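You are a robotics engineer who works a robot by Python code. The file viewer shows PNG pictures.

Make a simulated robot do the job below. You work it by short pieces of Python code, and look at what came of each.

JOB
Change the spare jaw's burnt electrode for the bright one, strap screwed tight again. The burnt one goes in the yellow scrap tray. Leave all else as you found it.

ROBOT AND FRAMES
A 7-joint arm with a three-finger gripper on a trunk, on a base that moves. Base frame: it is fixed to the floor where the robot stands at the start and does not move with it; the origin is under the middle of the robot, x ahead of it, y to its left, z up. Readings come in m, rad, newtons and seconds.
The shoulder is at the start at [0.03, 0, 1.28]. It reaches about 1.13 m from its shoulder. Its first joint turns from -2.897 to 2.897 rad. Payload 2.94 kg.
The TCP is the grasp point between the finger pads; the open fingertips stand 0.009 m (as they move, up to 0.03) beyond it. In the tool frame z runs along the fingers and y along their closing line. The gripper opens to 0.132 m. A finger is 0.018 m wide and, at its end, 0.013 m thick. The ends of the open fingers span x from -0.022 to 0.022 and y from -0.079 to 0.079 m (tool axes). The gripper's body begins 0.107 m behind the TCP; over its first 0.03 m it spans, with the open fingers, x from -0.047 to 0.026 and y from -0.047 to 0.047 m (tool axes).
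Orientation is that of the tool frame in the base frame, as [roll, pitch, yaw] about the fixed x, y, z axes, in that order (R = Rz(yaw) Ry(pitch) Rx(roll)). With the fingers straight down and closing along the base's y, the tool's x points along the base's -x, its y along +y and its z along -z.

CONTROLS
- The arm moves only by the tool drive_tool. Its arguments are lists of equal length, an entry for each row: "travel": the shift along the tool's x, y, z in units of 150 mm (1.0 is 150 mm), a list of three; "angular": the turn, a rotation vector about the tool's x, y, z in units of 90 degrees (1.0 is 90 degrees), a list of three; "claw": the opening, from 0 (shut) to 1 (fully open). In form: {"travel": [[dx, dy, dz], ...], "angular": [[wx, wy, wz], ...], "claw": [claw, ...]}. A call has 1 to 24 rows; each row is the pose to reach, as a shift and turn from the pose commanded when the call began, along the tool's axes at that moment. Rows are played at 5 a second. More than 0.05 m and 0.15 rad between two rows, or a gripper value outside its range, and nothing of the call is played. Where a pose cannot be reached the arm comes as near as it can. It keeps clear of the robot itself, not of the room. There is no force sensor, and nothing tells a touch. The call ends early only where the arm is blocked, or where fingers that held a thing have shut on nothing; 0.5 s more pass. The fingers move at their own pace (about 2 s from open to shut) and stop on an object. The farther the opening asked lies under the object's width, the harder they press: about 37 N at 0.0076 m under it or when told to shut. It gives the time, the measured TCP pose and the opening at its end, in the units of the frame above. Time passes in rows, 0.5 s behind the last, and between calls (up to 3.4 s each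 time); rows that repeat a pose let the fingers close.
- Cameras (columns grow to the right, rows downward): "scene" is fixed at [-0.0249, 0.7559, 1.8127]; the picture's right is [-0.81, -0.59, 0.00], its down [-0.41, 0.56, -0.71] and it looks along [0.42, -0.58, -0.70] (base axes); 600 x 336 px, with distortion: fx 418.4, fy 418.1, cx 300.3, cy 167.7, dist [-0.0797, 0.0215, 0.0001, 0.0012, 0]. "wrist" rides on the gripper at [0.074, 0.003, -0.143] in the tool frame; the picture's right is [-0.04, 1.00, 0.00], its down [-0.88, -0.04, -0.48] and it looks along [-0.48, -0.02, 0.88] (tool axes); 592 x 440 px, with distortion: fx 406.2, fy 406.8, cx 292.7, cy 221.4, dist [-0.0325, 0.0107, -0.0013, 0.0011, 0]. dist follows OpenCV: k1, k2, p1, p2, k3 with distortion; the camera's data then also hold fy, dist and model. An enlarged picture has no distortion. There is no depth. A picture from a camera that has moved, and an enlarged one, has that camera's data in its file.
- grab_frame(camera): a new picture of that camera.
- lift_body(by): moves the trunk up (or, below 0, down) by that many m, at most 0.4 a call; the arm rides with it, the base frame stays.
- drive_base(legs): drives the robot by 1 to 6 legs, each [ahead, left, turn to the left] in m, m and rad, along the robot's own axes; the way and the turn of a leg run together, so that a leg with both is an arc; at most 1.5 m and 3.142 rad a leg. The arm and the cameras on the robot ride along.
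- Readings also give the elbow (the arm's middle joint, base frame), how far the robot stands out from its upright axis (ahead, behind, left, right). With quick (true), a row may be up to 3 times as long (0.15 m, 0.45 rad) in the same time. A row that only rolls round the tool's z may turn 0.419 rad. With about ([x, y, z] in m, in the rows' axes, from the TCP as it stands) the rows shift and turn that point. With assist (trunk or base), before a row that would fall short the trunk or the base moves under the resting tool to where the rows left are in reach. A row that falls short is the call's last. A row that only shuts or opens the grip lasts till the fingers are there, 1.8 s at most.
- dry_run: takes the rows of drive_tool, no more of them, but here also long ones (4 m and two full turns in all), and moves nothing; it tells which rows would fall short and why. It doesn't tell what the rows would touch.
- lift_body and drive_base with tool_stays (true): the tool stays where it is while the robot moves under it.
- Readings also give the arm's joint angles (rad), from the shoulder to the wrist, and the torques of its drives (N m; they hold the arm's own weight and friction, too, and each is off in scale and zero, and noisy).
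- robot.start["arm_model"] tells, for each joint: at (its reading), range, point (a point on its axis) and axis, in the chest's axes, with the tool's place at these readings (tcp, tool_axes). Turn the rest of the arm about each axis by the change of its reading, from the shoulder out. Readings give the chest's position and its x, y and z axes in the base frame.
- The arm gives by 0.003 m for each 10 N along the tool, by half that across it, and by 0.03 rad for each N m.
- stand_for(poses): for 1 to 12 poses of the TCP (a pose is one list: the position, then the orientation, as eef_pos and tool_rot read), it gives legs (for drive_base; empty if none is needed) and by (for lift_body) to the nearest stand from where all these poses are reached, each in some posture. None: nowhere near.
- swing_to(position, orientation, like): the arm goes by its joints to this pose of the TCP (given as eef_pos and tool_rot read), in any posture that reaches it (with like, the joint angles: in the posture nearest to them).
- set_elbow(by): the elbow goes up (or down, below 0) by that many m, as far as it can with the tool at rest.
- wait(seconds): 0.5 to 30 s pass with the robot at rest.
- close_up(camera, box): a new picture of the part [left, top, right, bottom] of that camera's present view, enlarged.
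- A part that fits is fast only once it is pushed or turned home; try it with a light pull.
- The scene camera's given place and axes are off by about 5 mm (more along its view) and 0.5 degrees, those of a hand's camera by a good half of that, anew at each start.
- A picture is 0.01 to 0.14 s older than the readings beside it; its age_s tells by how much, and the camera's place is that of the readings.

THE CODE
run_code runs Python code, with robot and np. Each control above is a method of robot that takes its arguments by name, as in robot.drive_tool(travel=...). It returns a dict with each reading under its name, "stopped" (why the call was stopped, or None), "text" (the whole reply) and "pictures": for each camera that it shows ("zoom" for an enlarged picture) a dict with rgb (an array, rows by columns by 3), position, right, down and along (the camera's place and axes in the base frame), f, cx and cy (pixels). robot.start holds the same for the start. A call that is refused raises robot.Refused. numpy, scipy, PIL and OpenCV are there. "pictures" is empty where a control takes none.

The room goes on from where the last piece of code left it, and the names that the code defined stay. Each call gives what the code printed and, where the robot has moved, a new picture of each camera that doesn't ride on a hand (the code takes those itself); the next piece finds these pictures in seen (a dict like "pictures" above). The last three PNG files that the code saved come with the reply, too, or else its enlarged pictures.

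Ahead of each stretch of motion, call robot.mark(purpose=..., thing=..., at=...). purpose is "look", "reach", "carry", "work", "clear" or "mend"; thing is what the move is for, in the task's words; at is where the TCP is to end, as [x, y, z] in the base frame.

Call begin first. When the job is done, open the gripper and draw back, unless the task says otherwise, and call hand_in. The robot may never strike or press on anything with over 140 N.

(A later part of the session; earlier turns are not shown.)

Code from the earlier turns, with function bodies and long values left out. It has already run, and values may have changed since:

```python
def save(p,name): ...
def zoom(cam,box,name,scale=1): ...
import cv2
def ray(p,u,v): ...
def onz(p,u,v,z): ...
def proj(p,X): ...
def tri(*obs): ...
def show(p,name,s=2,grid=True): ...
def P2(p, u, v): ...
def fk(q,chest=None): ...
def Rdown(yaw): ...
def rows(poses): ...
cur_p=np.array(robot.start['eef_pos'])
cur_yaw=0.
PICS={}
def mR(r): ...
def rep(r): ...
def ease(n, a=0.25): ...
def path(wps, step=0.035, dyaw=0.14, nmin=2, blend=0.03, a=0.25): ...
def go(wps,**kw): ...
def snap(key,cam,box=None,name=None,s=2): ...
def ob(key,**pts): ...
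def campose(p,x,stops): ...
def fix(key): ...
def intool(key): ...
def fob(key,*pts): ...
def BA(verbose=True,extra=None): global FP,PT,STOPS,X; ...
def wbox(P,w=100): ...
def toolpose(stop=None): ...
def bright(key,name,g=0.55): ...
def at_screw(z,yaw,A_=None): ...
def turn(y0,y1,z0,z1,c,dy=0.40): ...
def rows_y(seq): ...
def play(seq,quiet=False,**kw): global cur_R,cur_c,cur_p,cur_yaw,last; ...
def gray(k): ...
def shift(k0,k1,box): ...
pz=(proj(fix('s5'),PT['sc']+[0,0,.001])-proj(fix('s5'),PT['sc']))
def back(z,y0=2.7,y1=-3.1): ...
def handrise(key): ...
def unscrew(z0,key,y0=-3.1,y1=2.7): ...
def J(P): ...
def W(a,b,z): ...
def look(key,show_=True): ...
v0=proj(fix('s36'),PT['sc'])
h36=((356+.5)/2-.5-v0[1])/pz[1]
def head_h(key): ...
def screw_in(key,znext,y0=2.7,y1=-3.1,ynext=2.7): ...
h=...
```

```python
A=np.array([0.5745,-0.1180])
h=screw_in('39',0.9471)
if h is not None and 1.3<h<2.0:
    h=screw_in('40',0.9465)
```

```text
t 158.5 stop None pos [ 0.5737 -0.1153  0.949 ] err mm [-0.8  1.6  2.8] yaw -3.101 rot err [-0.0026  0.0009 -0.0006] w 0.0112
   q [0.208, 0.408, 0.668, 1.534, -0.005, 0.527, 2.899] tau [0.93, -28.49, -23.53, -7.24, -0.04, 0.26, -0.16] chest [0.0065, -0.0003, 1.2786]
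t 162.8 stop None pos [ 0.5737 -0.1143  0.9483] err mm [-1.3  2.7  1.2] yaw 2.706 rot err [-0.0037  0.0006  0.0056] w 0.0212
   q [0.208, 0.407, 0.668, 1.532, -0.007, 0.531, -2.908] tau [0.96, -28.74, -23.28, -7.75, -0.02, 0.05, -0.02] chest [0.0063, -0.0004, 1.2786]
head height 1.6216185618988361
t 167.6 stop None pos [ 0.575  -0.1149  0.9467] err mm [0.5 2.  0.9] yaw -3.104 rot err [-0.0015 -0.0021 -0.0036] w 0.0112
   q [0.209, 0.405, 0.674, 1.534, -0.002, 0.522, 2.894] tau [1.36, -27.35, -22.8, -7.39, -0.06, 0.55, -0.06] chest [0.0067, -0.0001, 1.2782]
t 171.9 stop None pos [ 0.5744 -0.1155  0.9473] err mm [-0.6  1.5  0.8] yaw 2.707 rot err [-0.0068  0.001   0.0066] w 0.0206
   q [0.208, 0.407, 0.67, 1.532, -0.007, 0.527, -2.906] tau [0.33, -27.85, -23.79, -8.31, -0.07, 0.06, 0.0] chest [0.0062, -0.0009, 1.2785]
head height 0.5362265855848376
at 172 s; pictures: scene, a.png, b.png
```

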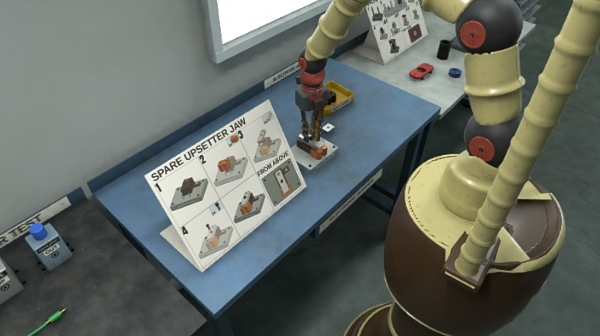

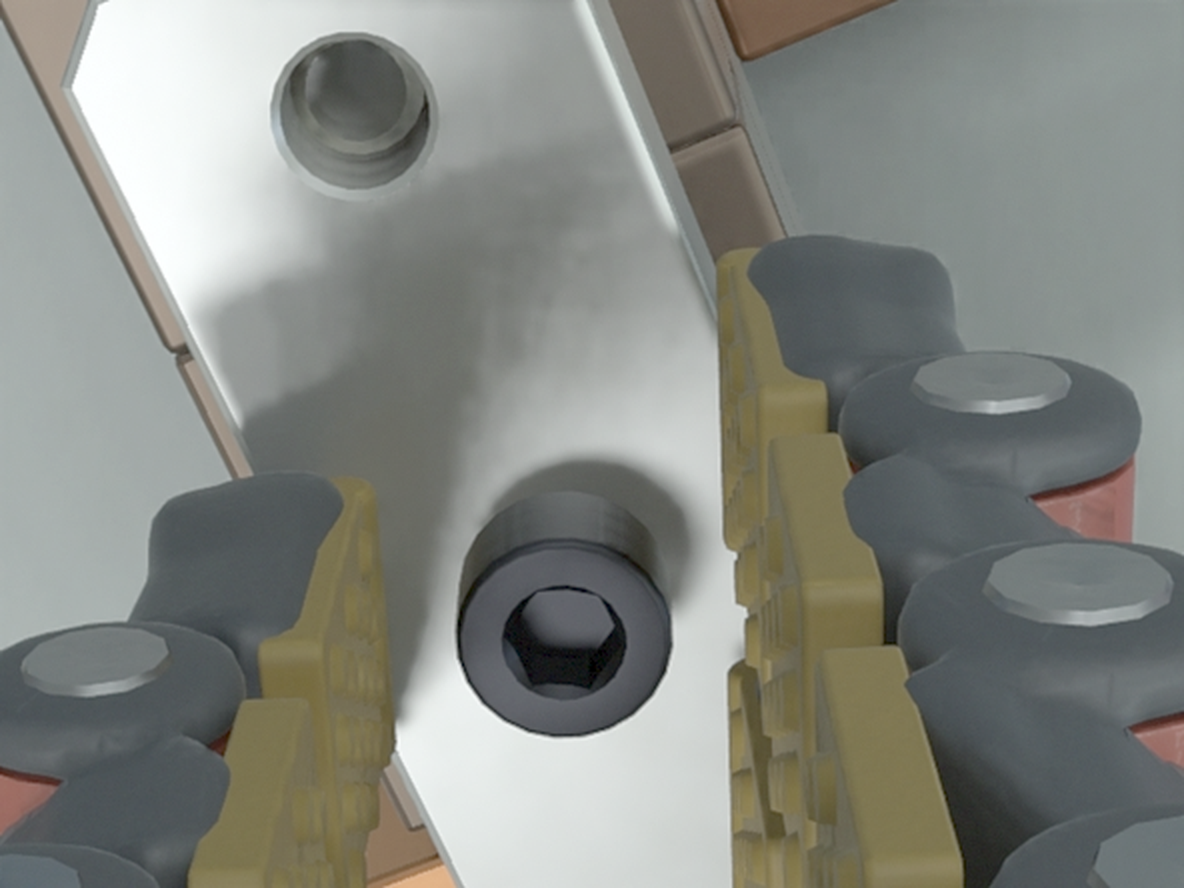

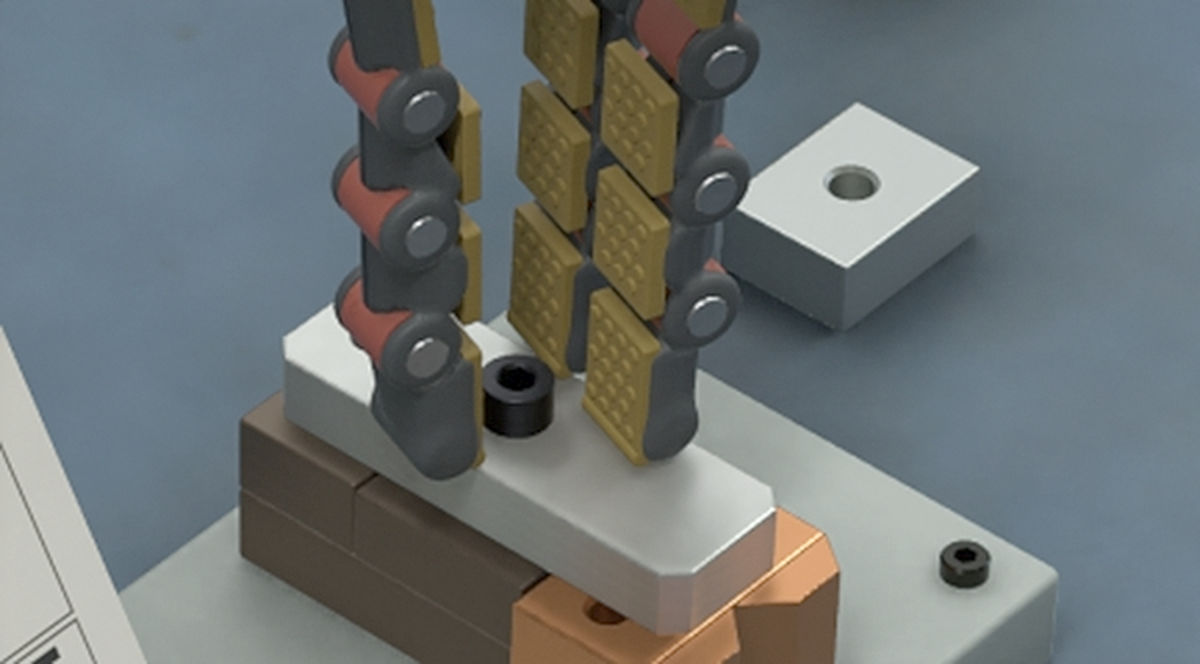

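```python
ys=[2.5,2.15,1.75,1.35,0.98,0.66,0.40,0.20,0.04,-0.10,-0.22,-0.32,-0.40]
seq=[(cur_p,cur_yaw,0.)]+[(at_screw(0.9465-0.0006*min(1,(2.7-y)/2.6),y),y,0.) for y in ys]
robot.mark(purpose="work",thing="the strap's screw",at=list(seq[-1][0]))
r=play(seq)
look('41');snap('w41z','wrist',[243,150,343,224]);bright('w41z','c.png',.45)
```

```text
t 175.7 stop None pos [ 0.5738 -0.1159  0.9492] err mm [-0.3  3.1  3.3] yaw -0.401 rot err [-0.0021  0.0042 -0.0006] w 0.0096
   q [0.213, 0.407, 0.67, 1.529, 0.0, 0.532, 0.188] tau [1.22, -26.61, -21.55, -7.2, 0.16, 0.31, 0.04] chest [0.006, -0.0009, 1.2785]
at 176 s; pictures: scene, a.png, b.png, c.png
```

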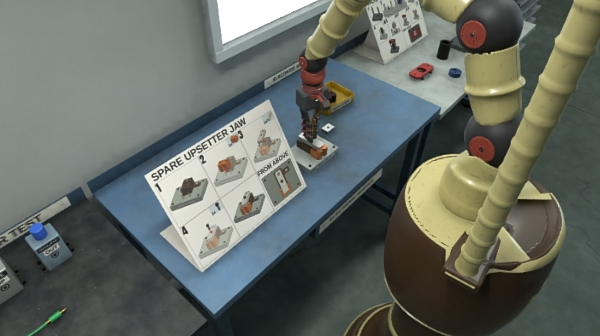

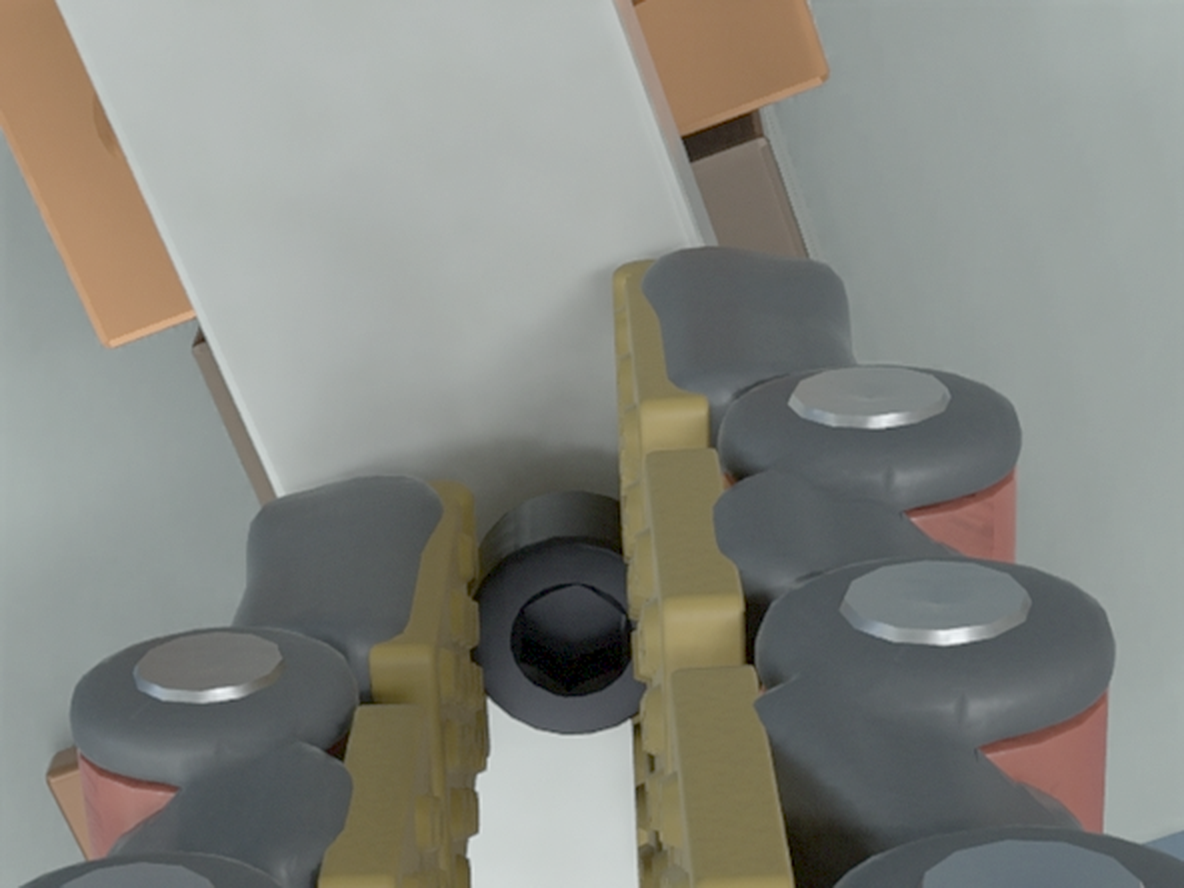

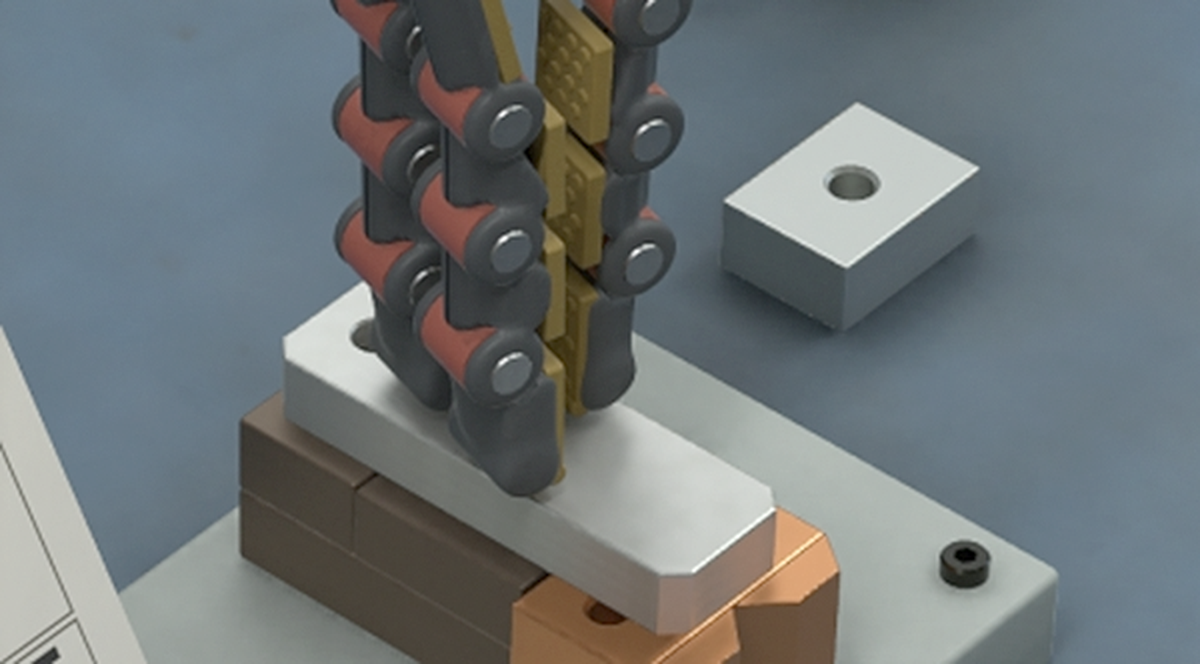

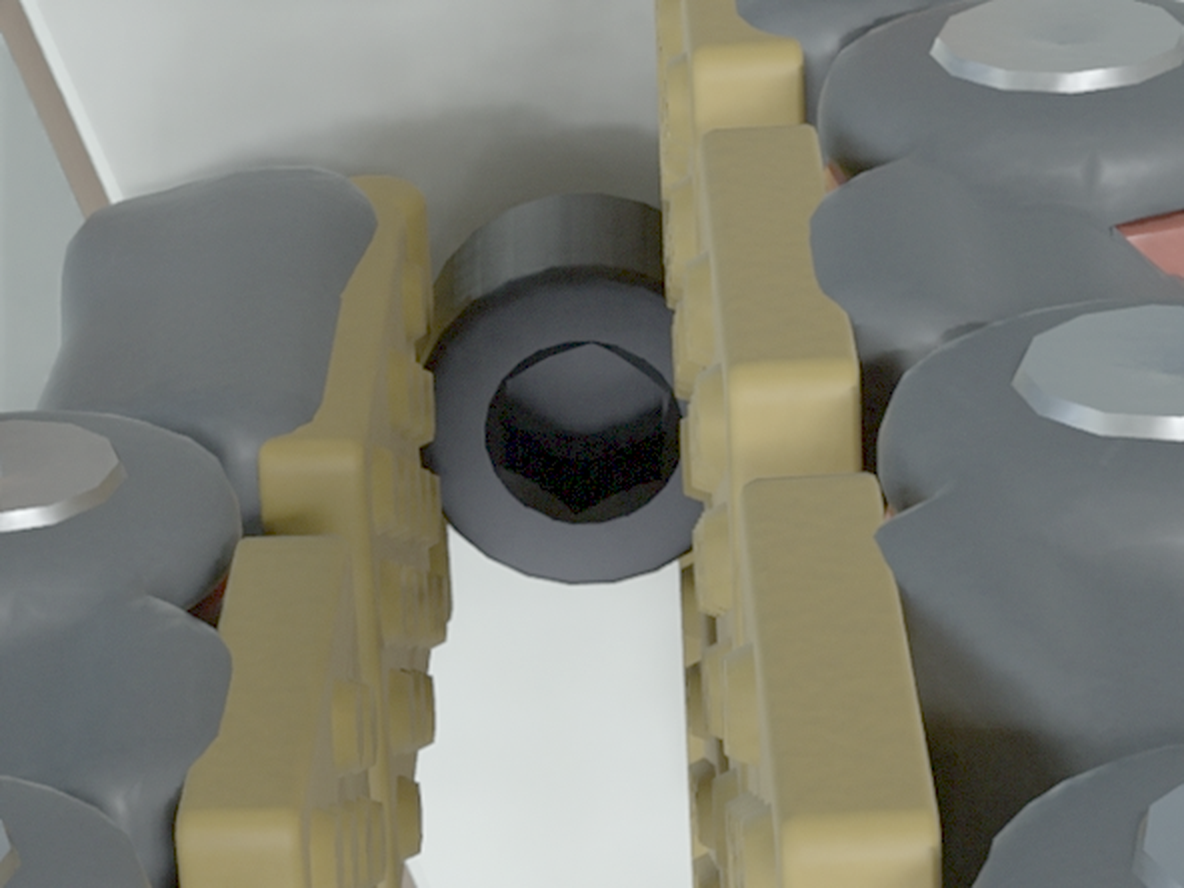

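```python
def hexang(key,pts):
    p=fix(key);P=np.array([onz(*P2(p,*uv),PT['sc'][2]) for uv in pts]);out=[]
    for i in range(0,len(P),2):
        d=P[i]-P[i+1];out.append((np.degrees(np.arctan2(d[1],d[0]))+30)%60-30)
    return out
print(hexang('w41z',[(591,343),(578,513),(507,379),(663,478)]))
seq=[(at_screw(0.9461,y),y,0.) for y in (-0.48,-0.58,-0.68,-0.77,-0.84)]
robot.mark(purpose="work",thing="the strap's screw",at=list(seq[-1][0]))
r=play(seq)
look('42');snap('w42z','wrist',[243,150,343,224]);bright('w42z','c.png',.45)
```

```text
[np.float64(-29.690493224523834), np.float64(29.9135526395076)]
t 177.1 stop None pos [ 0.5731 -0.1168  0.9485] err mm [-0.6  1.9  2.4] yaw -0.834 rot err [-0.0009  0.004   0.0064] w 0.0096
   q [0.211, 0.405, 0.672, 1.531, -0.003, 0.534, 0.625] tau [0.88, -26.77, -21.22, -6.44, 0.25, 0.18, 0.15] chest [0.006, -0.0008, 1.2785]
at 177 s; pictures: scene, a.png, b.png, c.png
```

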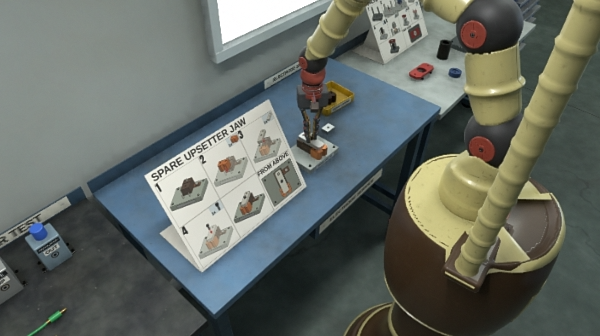

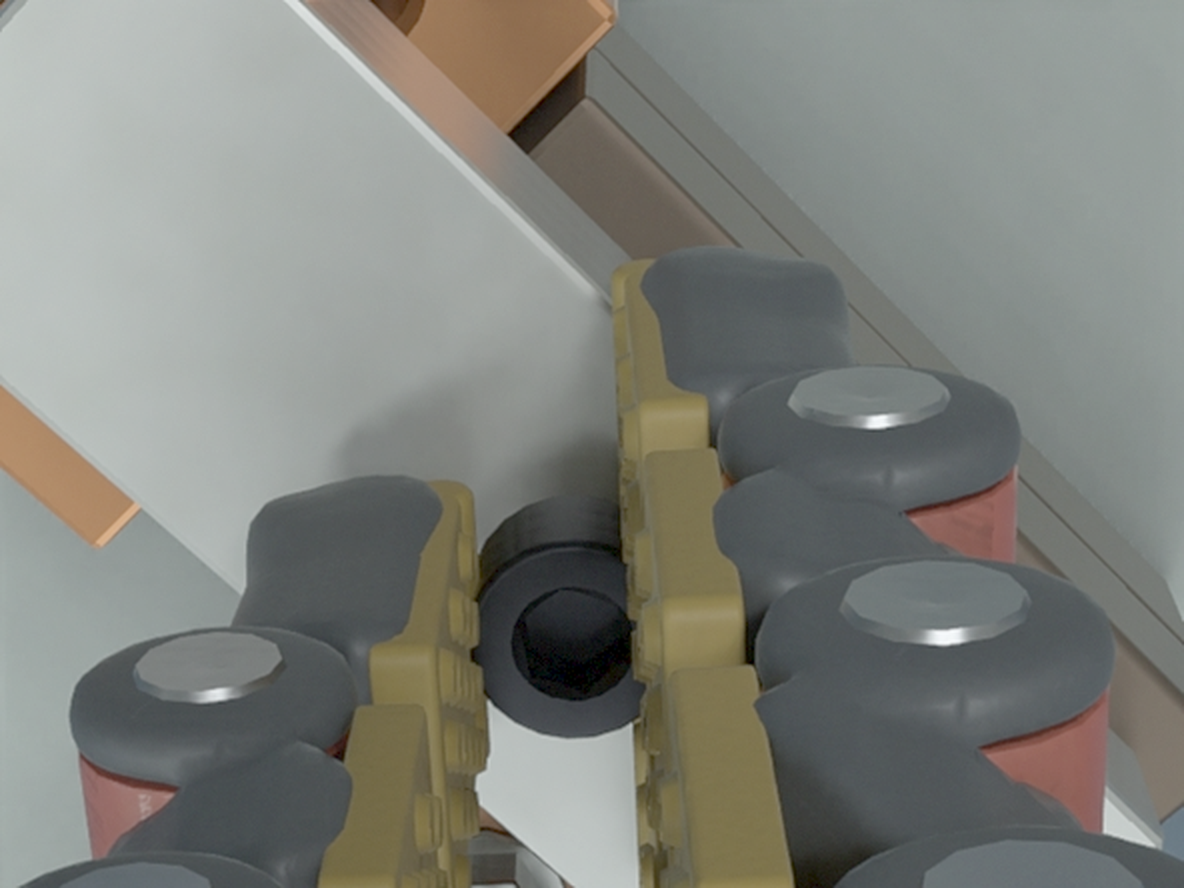

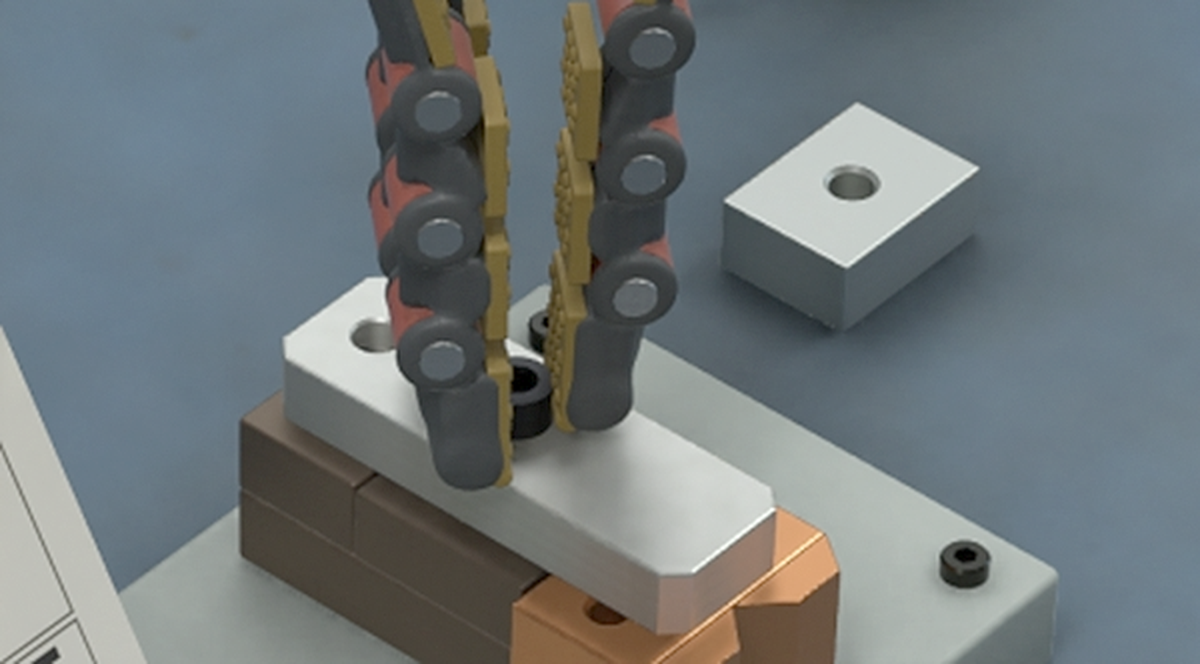

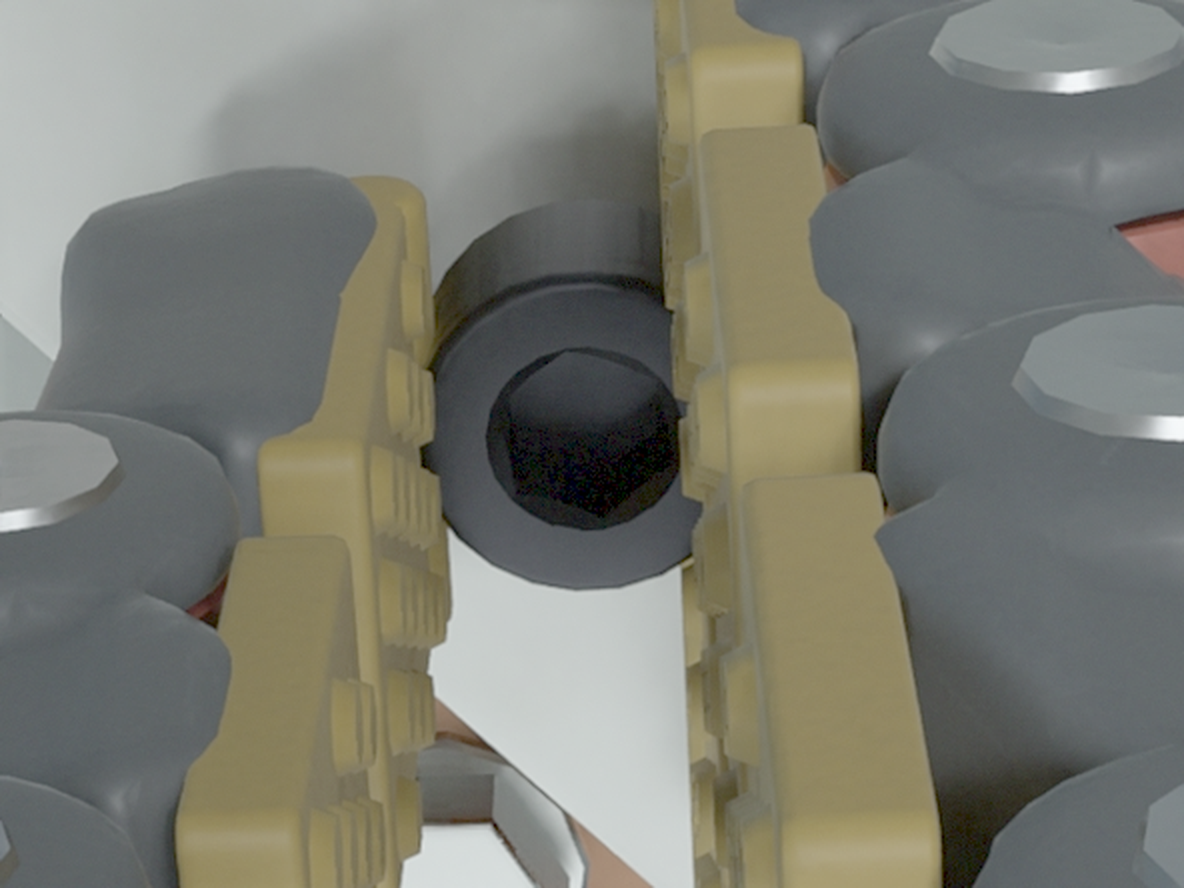

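```python
print(hexang('w42z',[(566,350),(601,517)]))
seq=[(at_screw(0.9464,y),y,0.) for y in (-0.92,-1.03,-1.15,-1.27,-1.37,-1.44)]
robot.mark(purpose="work",thing="the strap's screw",at=list(seq[-1][0]))
r=play(seq)
look('43');snap('w43z','wrist',[243,150,343,224]);bright('w43z','c.png',.45)
```

```text
[np.float64(20.046559045304605)]
t 178.6 stop None pos [ 0.5736 -0.1143  0.9493] err mm [0.2 3.8 2.9] yaw -1.435 rot err [0.0018 0.0018 0.0054] w 0.0124
   q [0.211, 0.405, 0.672, 1.531, 0.007, 0.532, 1.216] tau [4.46, -26.11, -21.27, -7.34, -0.55, -0.41, 0.1] chest [0.0052, 0.0024, 1.2796]
at 179 s; pictures: scene, a.png, b.png, c.png
```

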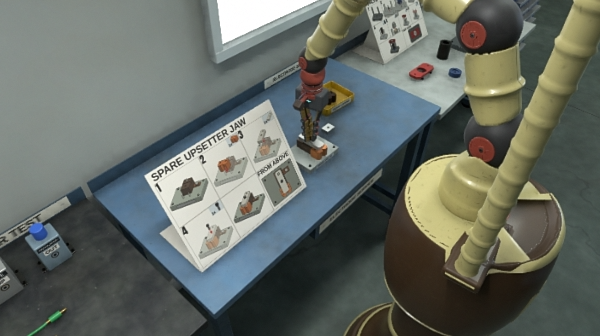

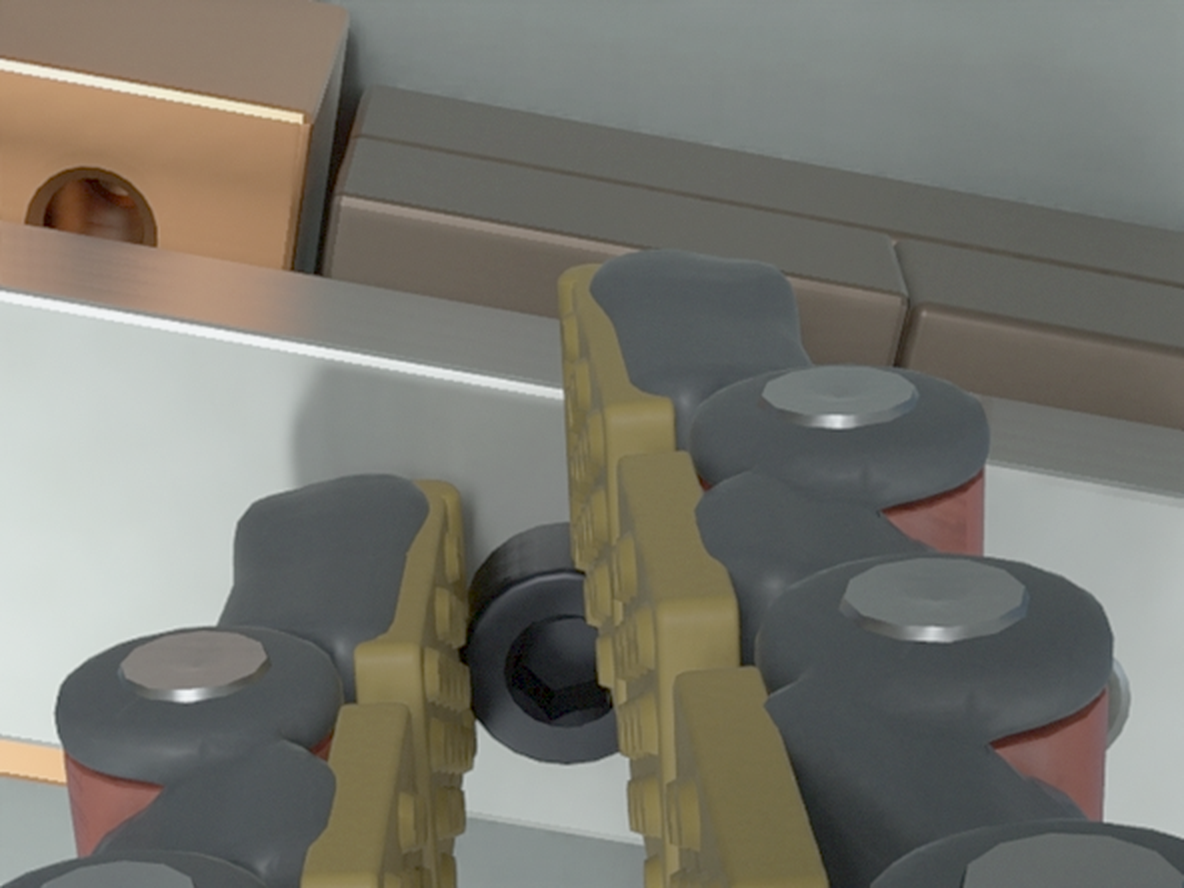

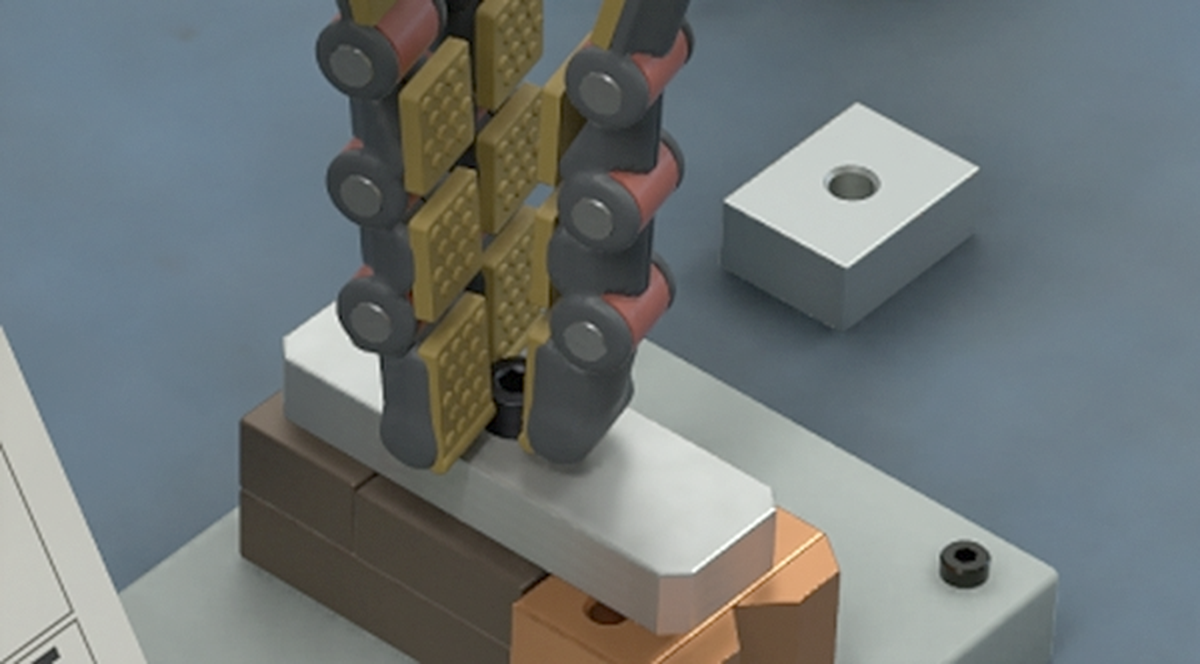

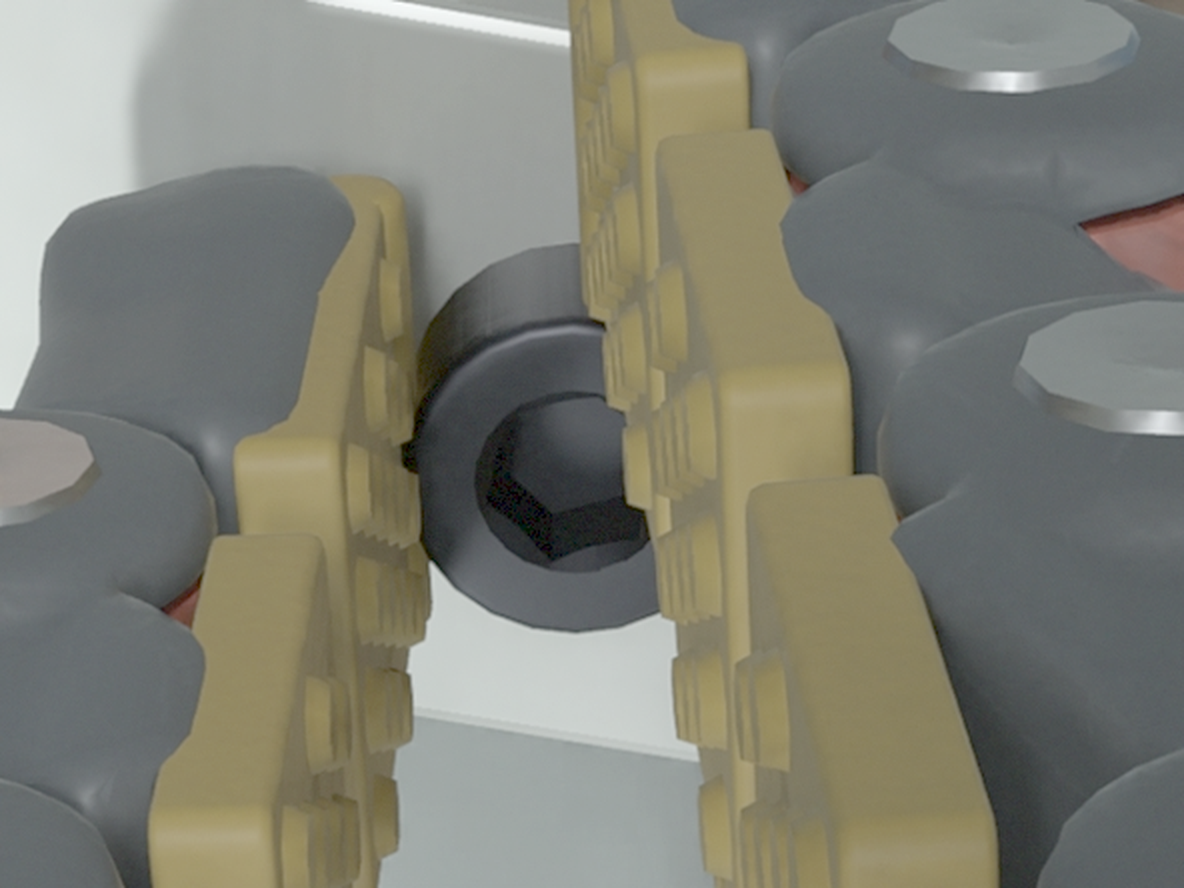

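```python
print(hexang('w43z',[(554,559),(577,476),(486,497),(577,476),(645,538),(515,411),(554,559),(486,497),(645,538),(554,559)]))
snap('s43k','scene',[292,126,332,152]);print(shift('zk','s43k',(530,330,580,380)))
```

```text
[np.float64(20.49075728755993), np.float64(19.114854182589056), np.float64(17.983820951420043), np.float64(19.633933912802085), np.float64(19.2386854013944)]
(array([-59.8467,  18.5565]), 0.9468769431114197)
at 179 s; pictures: 262_zoom.png
```

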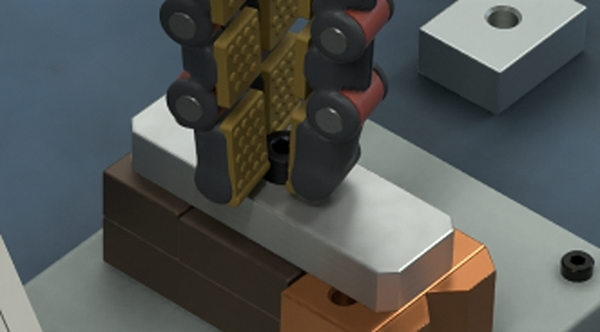

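```python
robot.mark(purpose="clear",thing="the strap's screw",at=list(cur_p))
r=play([(cur_p,cur_yaw,0.25)])
snap('s44k','scene',[292,126,332,152],'a.png');snap('w44z','wrist',[243,150,343,224]);bright('w44z','b.png',.45)
def loc_shift(k0,k1,box,m=8):
    l,t,r_,b=[int(x/2) for x in box];M=cv2.matchTemplate(gray(k1)[t-m:b+m,l-m:r_+m],gray(k0)[t:b,l:r_],cv2.TM_CCOEFF_NORMED)
    y,x=np.unravel_index(M.argmax(),M.shape);sub=lambda a,b,c:0.5*(a-c)/(a-2*b+c)
    return np.array([x+sub(*M[y,x-1:x+2])-m,y+sub(*M[y-1:y+2,x])-m]),M.max()
k=(proj(fix('zk'),PT['sc']+[0,0,.001])-proj(fix('zk'),PT['sc']))[1]
for n,b in [('head',(530,255,600,378)),('head bottom',(535,335,600,378)),('strap nose',(730,500,880,560)),('bolt',(1115,495,1180,570))]:
    try: d,q=loc_shift('zk','s44k',b);print(n,d/k,q)
    except Exception as e: print(n,e)
a=np.hstack([np.asarray(PICS[x]['rgb'])[110:210,235:335] for x in ('zk','s44k')]);show({'rgb':255*(a/255.)**.6},'c.png',6)
```

```text
t 179.6 stop None pos [ 0.5733 -0.1166  0.9477] err mm [-0.1  1.5  1.3] yaw -1.442 rot err [-0.0005  0.0036 -0.0016] w 0.0328
   q [0.213, 0.405, 0.674, 1.532, 0.0, 0.527, 1.229] tau [1.22, -27.5, -22.75, -7.75, -0.16, -0.29, -0.02] chest [0.0059, 0.0002, 1.2784]
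head [ 0.0136 -0.0196] 0.9814903
head bottom [ 0.0705 -0.028 ] 0.98542476
strap nose [-0.4505 -0.3776] 0.75701237
bolt [0.011  0.0059] 0.9997362
at 180 s; pictures: scene, a.png, b.png, c.png
```

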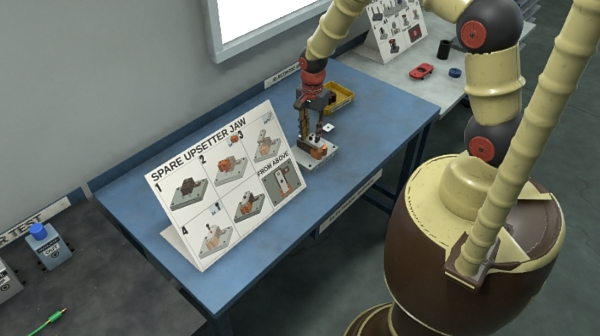

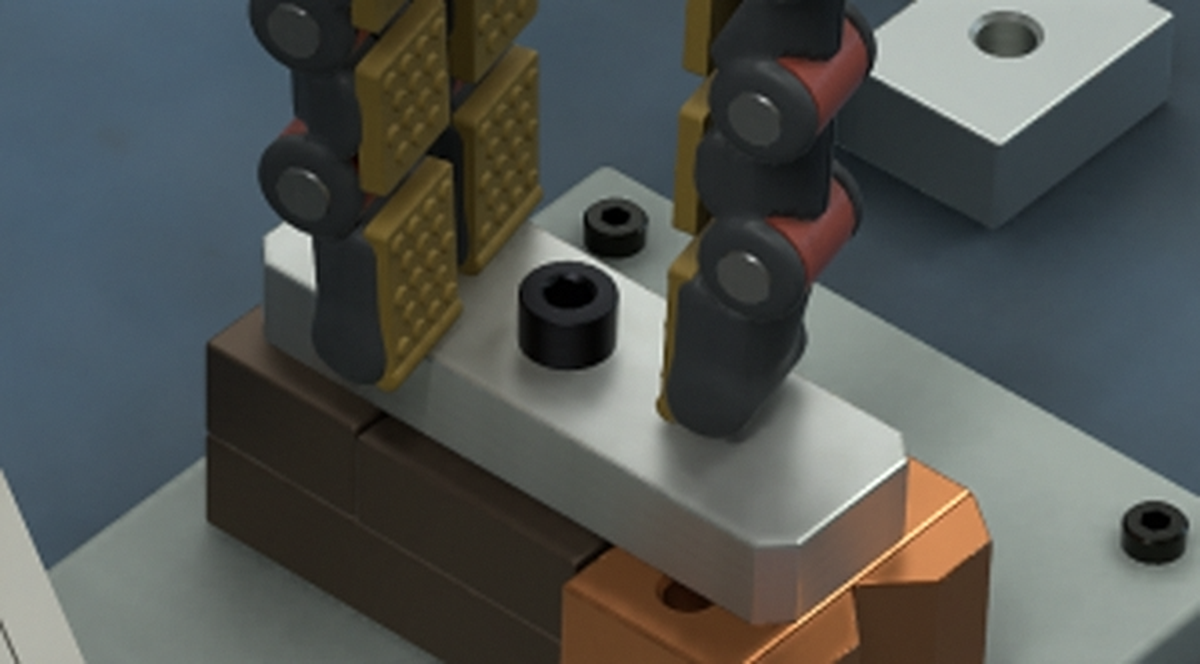

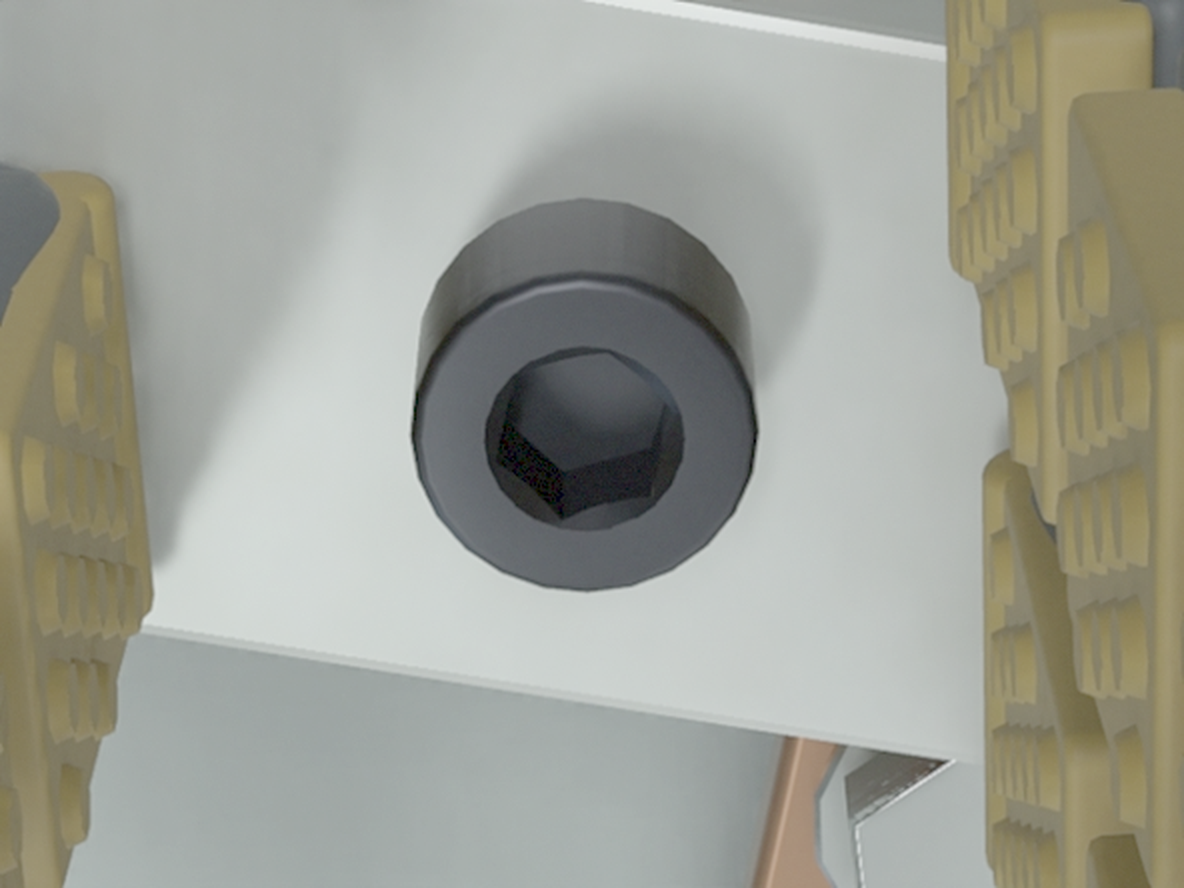

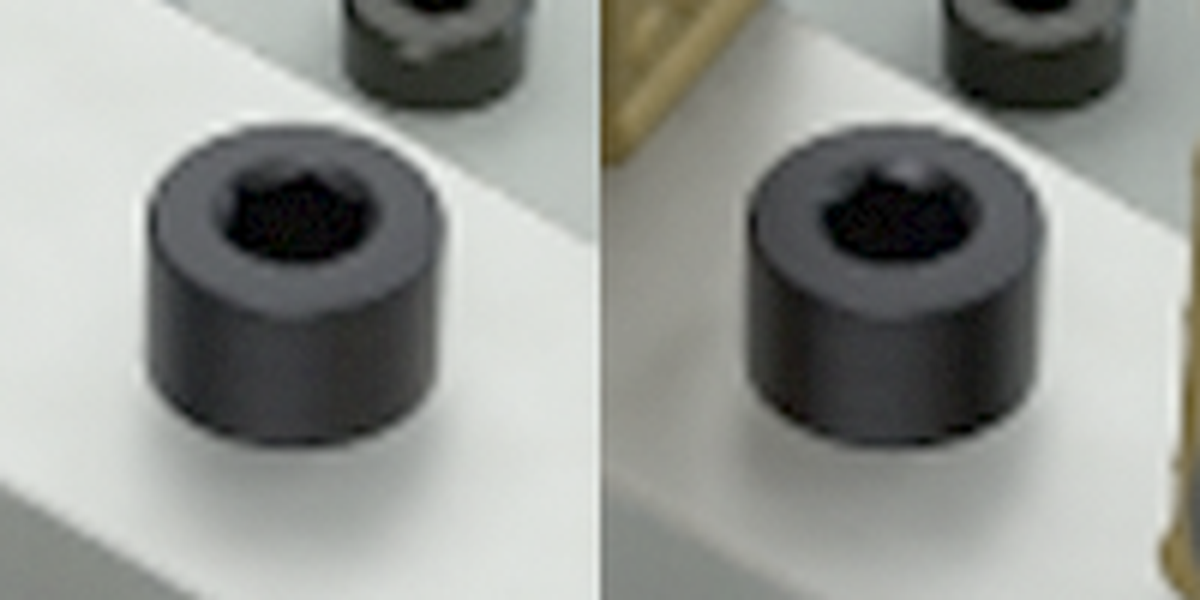

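```python
PF=np.array([0.42,-0.27,1.07])
robot.mark(purpose="clear",thing="the spare jaw",at=list(PF))
r=go([(cur_p+[0,0,.06],cur_yaw,0.6),(PF,cur_yaw,1.0)],step=.03,blend=.035,a=.35)
snap('f1','scene',[280,122,360,172],'a.png');snap('f2','scene',[285,75,395,180],'b.png');snap('f3','scene',[130,60,400,290],'c.png')
for n,b in [('card',(270,300,420,440)),('tray',(705,95,790,170)),('rest',(755,178,810,220))]: print(n,loc_shift('zs','f3',b))
```

```text
t 182.8 stop None pos [ 0.4203 -0.2697  1.072 ] err mm [0.3 0.3 2. ] yaw -1.440 rot err [0.0025 0.004  0.0004] w 0.1303
   q [0.606, 0.061, 0.637, 1.799, 0.002, 0.644, 0.831] tau [0.74, -20.36, -22.12, -9.15, -0.12, -0.07, -0.01] chest [0.0041, -0.0012, 1.2781]
card (array([-0.0035,  0.0028]), np.float32(0.9997107))
Traceback (most recent call last):
  File "code60", line 5, in <module>
    for n,b in [('card',(270,300,420,440)),('tray',(705,95,790,170)),('rest',(755,178,810,220))]: print(n,loc_shift('zs','f3',b))
                                                                                                          ~~~~~~~~~^^^^^^^^^^^^^
  File "code59", line 7, in loc_shift
    return np.array([x+sub(*M[y,x-1:x+2])-m,y+sub(*M[y-1:y+2,x])-m]),M.max()
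                       ~~~^^^^^^^^^^^^^^^
TypeError: loc_shift.<locals>.<lambda>() missing 3 required positional arguments: 'a', 'b', and 'c'
at 183 s; pictures: scene, a.png, b.png, c.png
```

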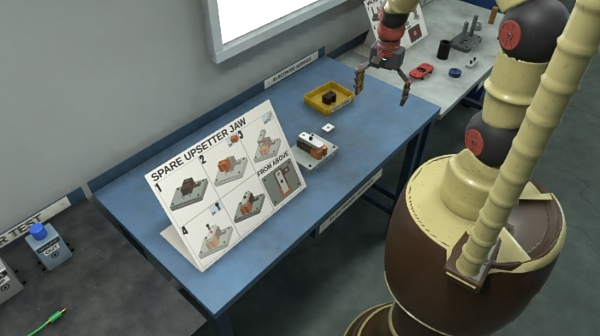

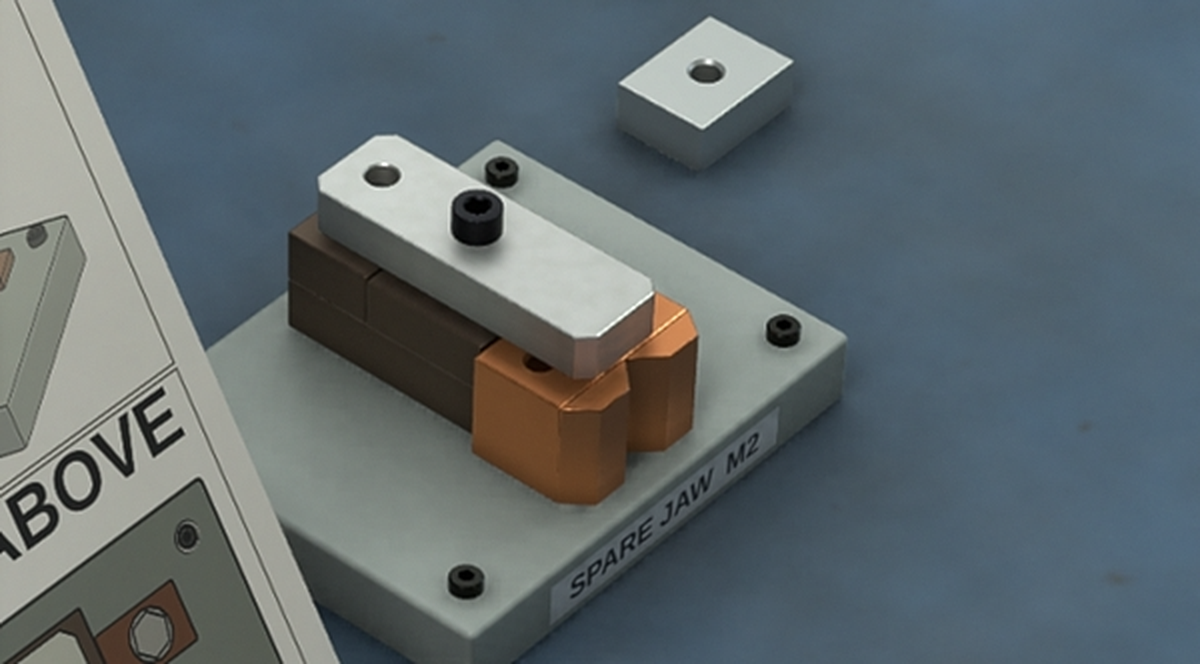

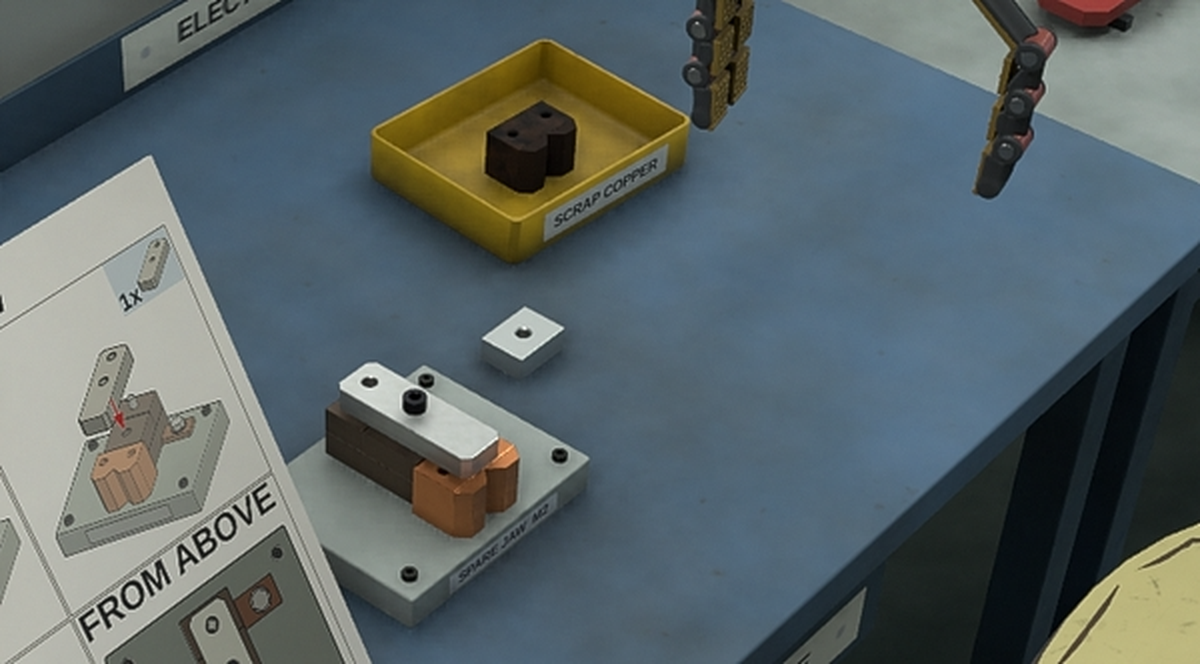

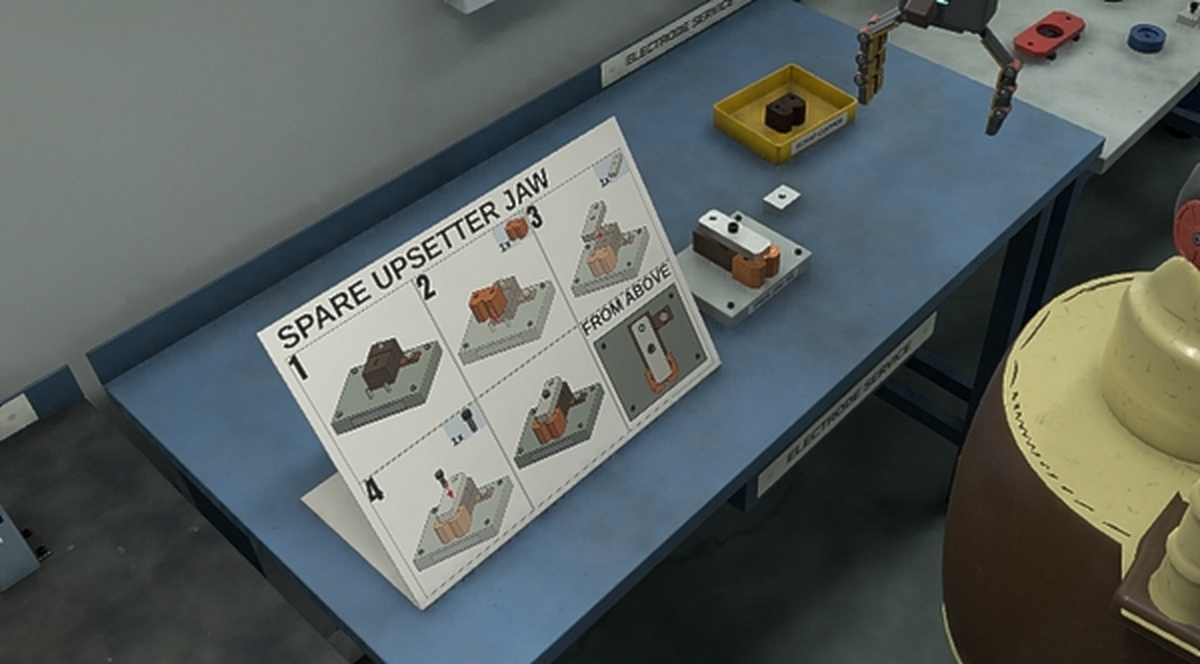

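Request:
hand_in()

```text
Handed in.
```

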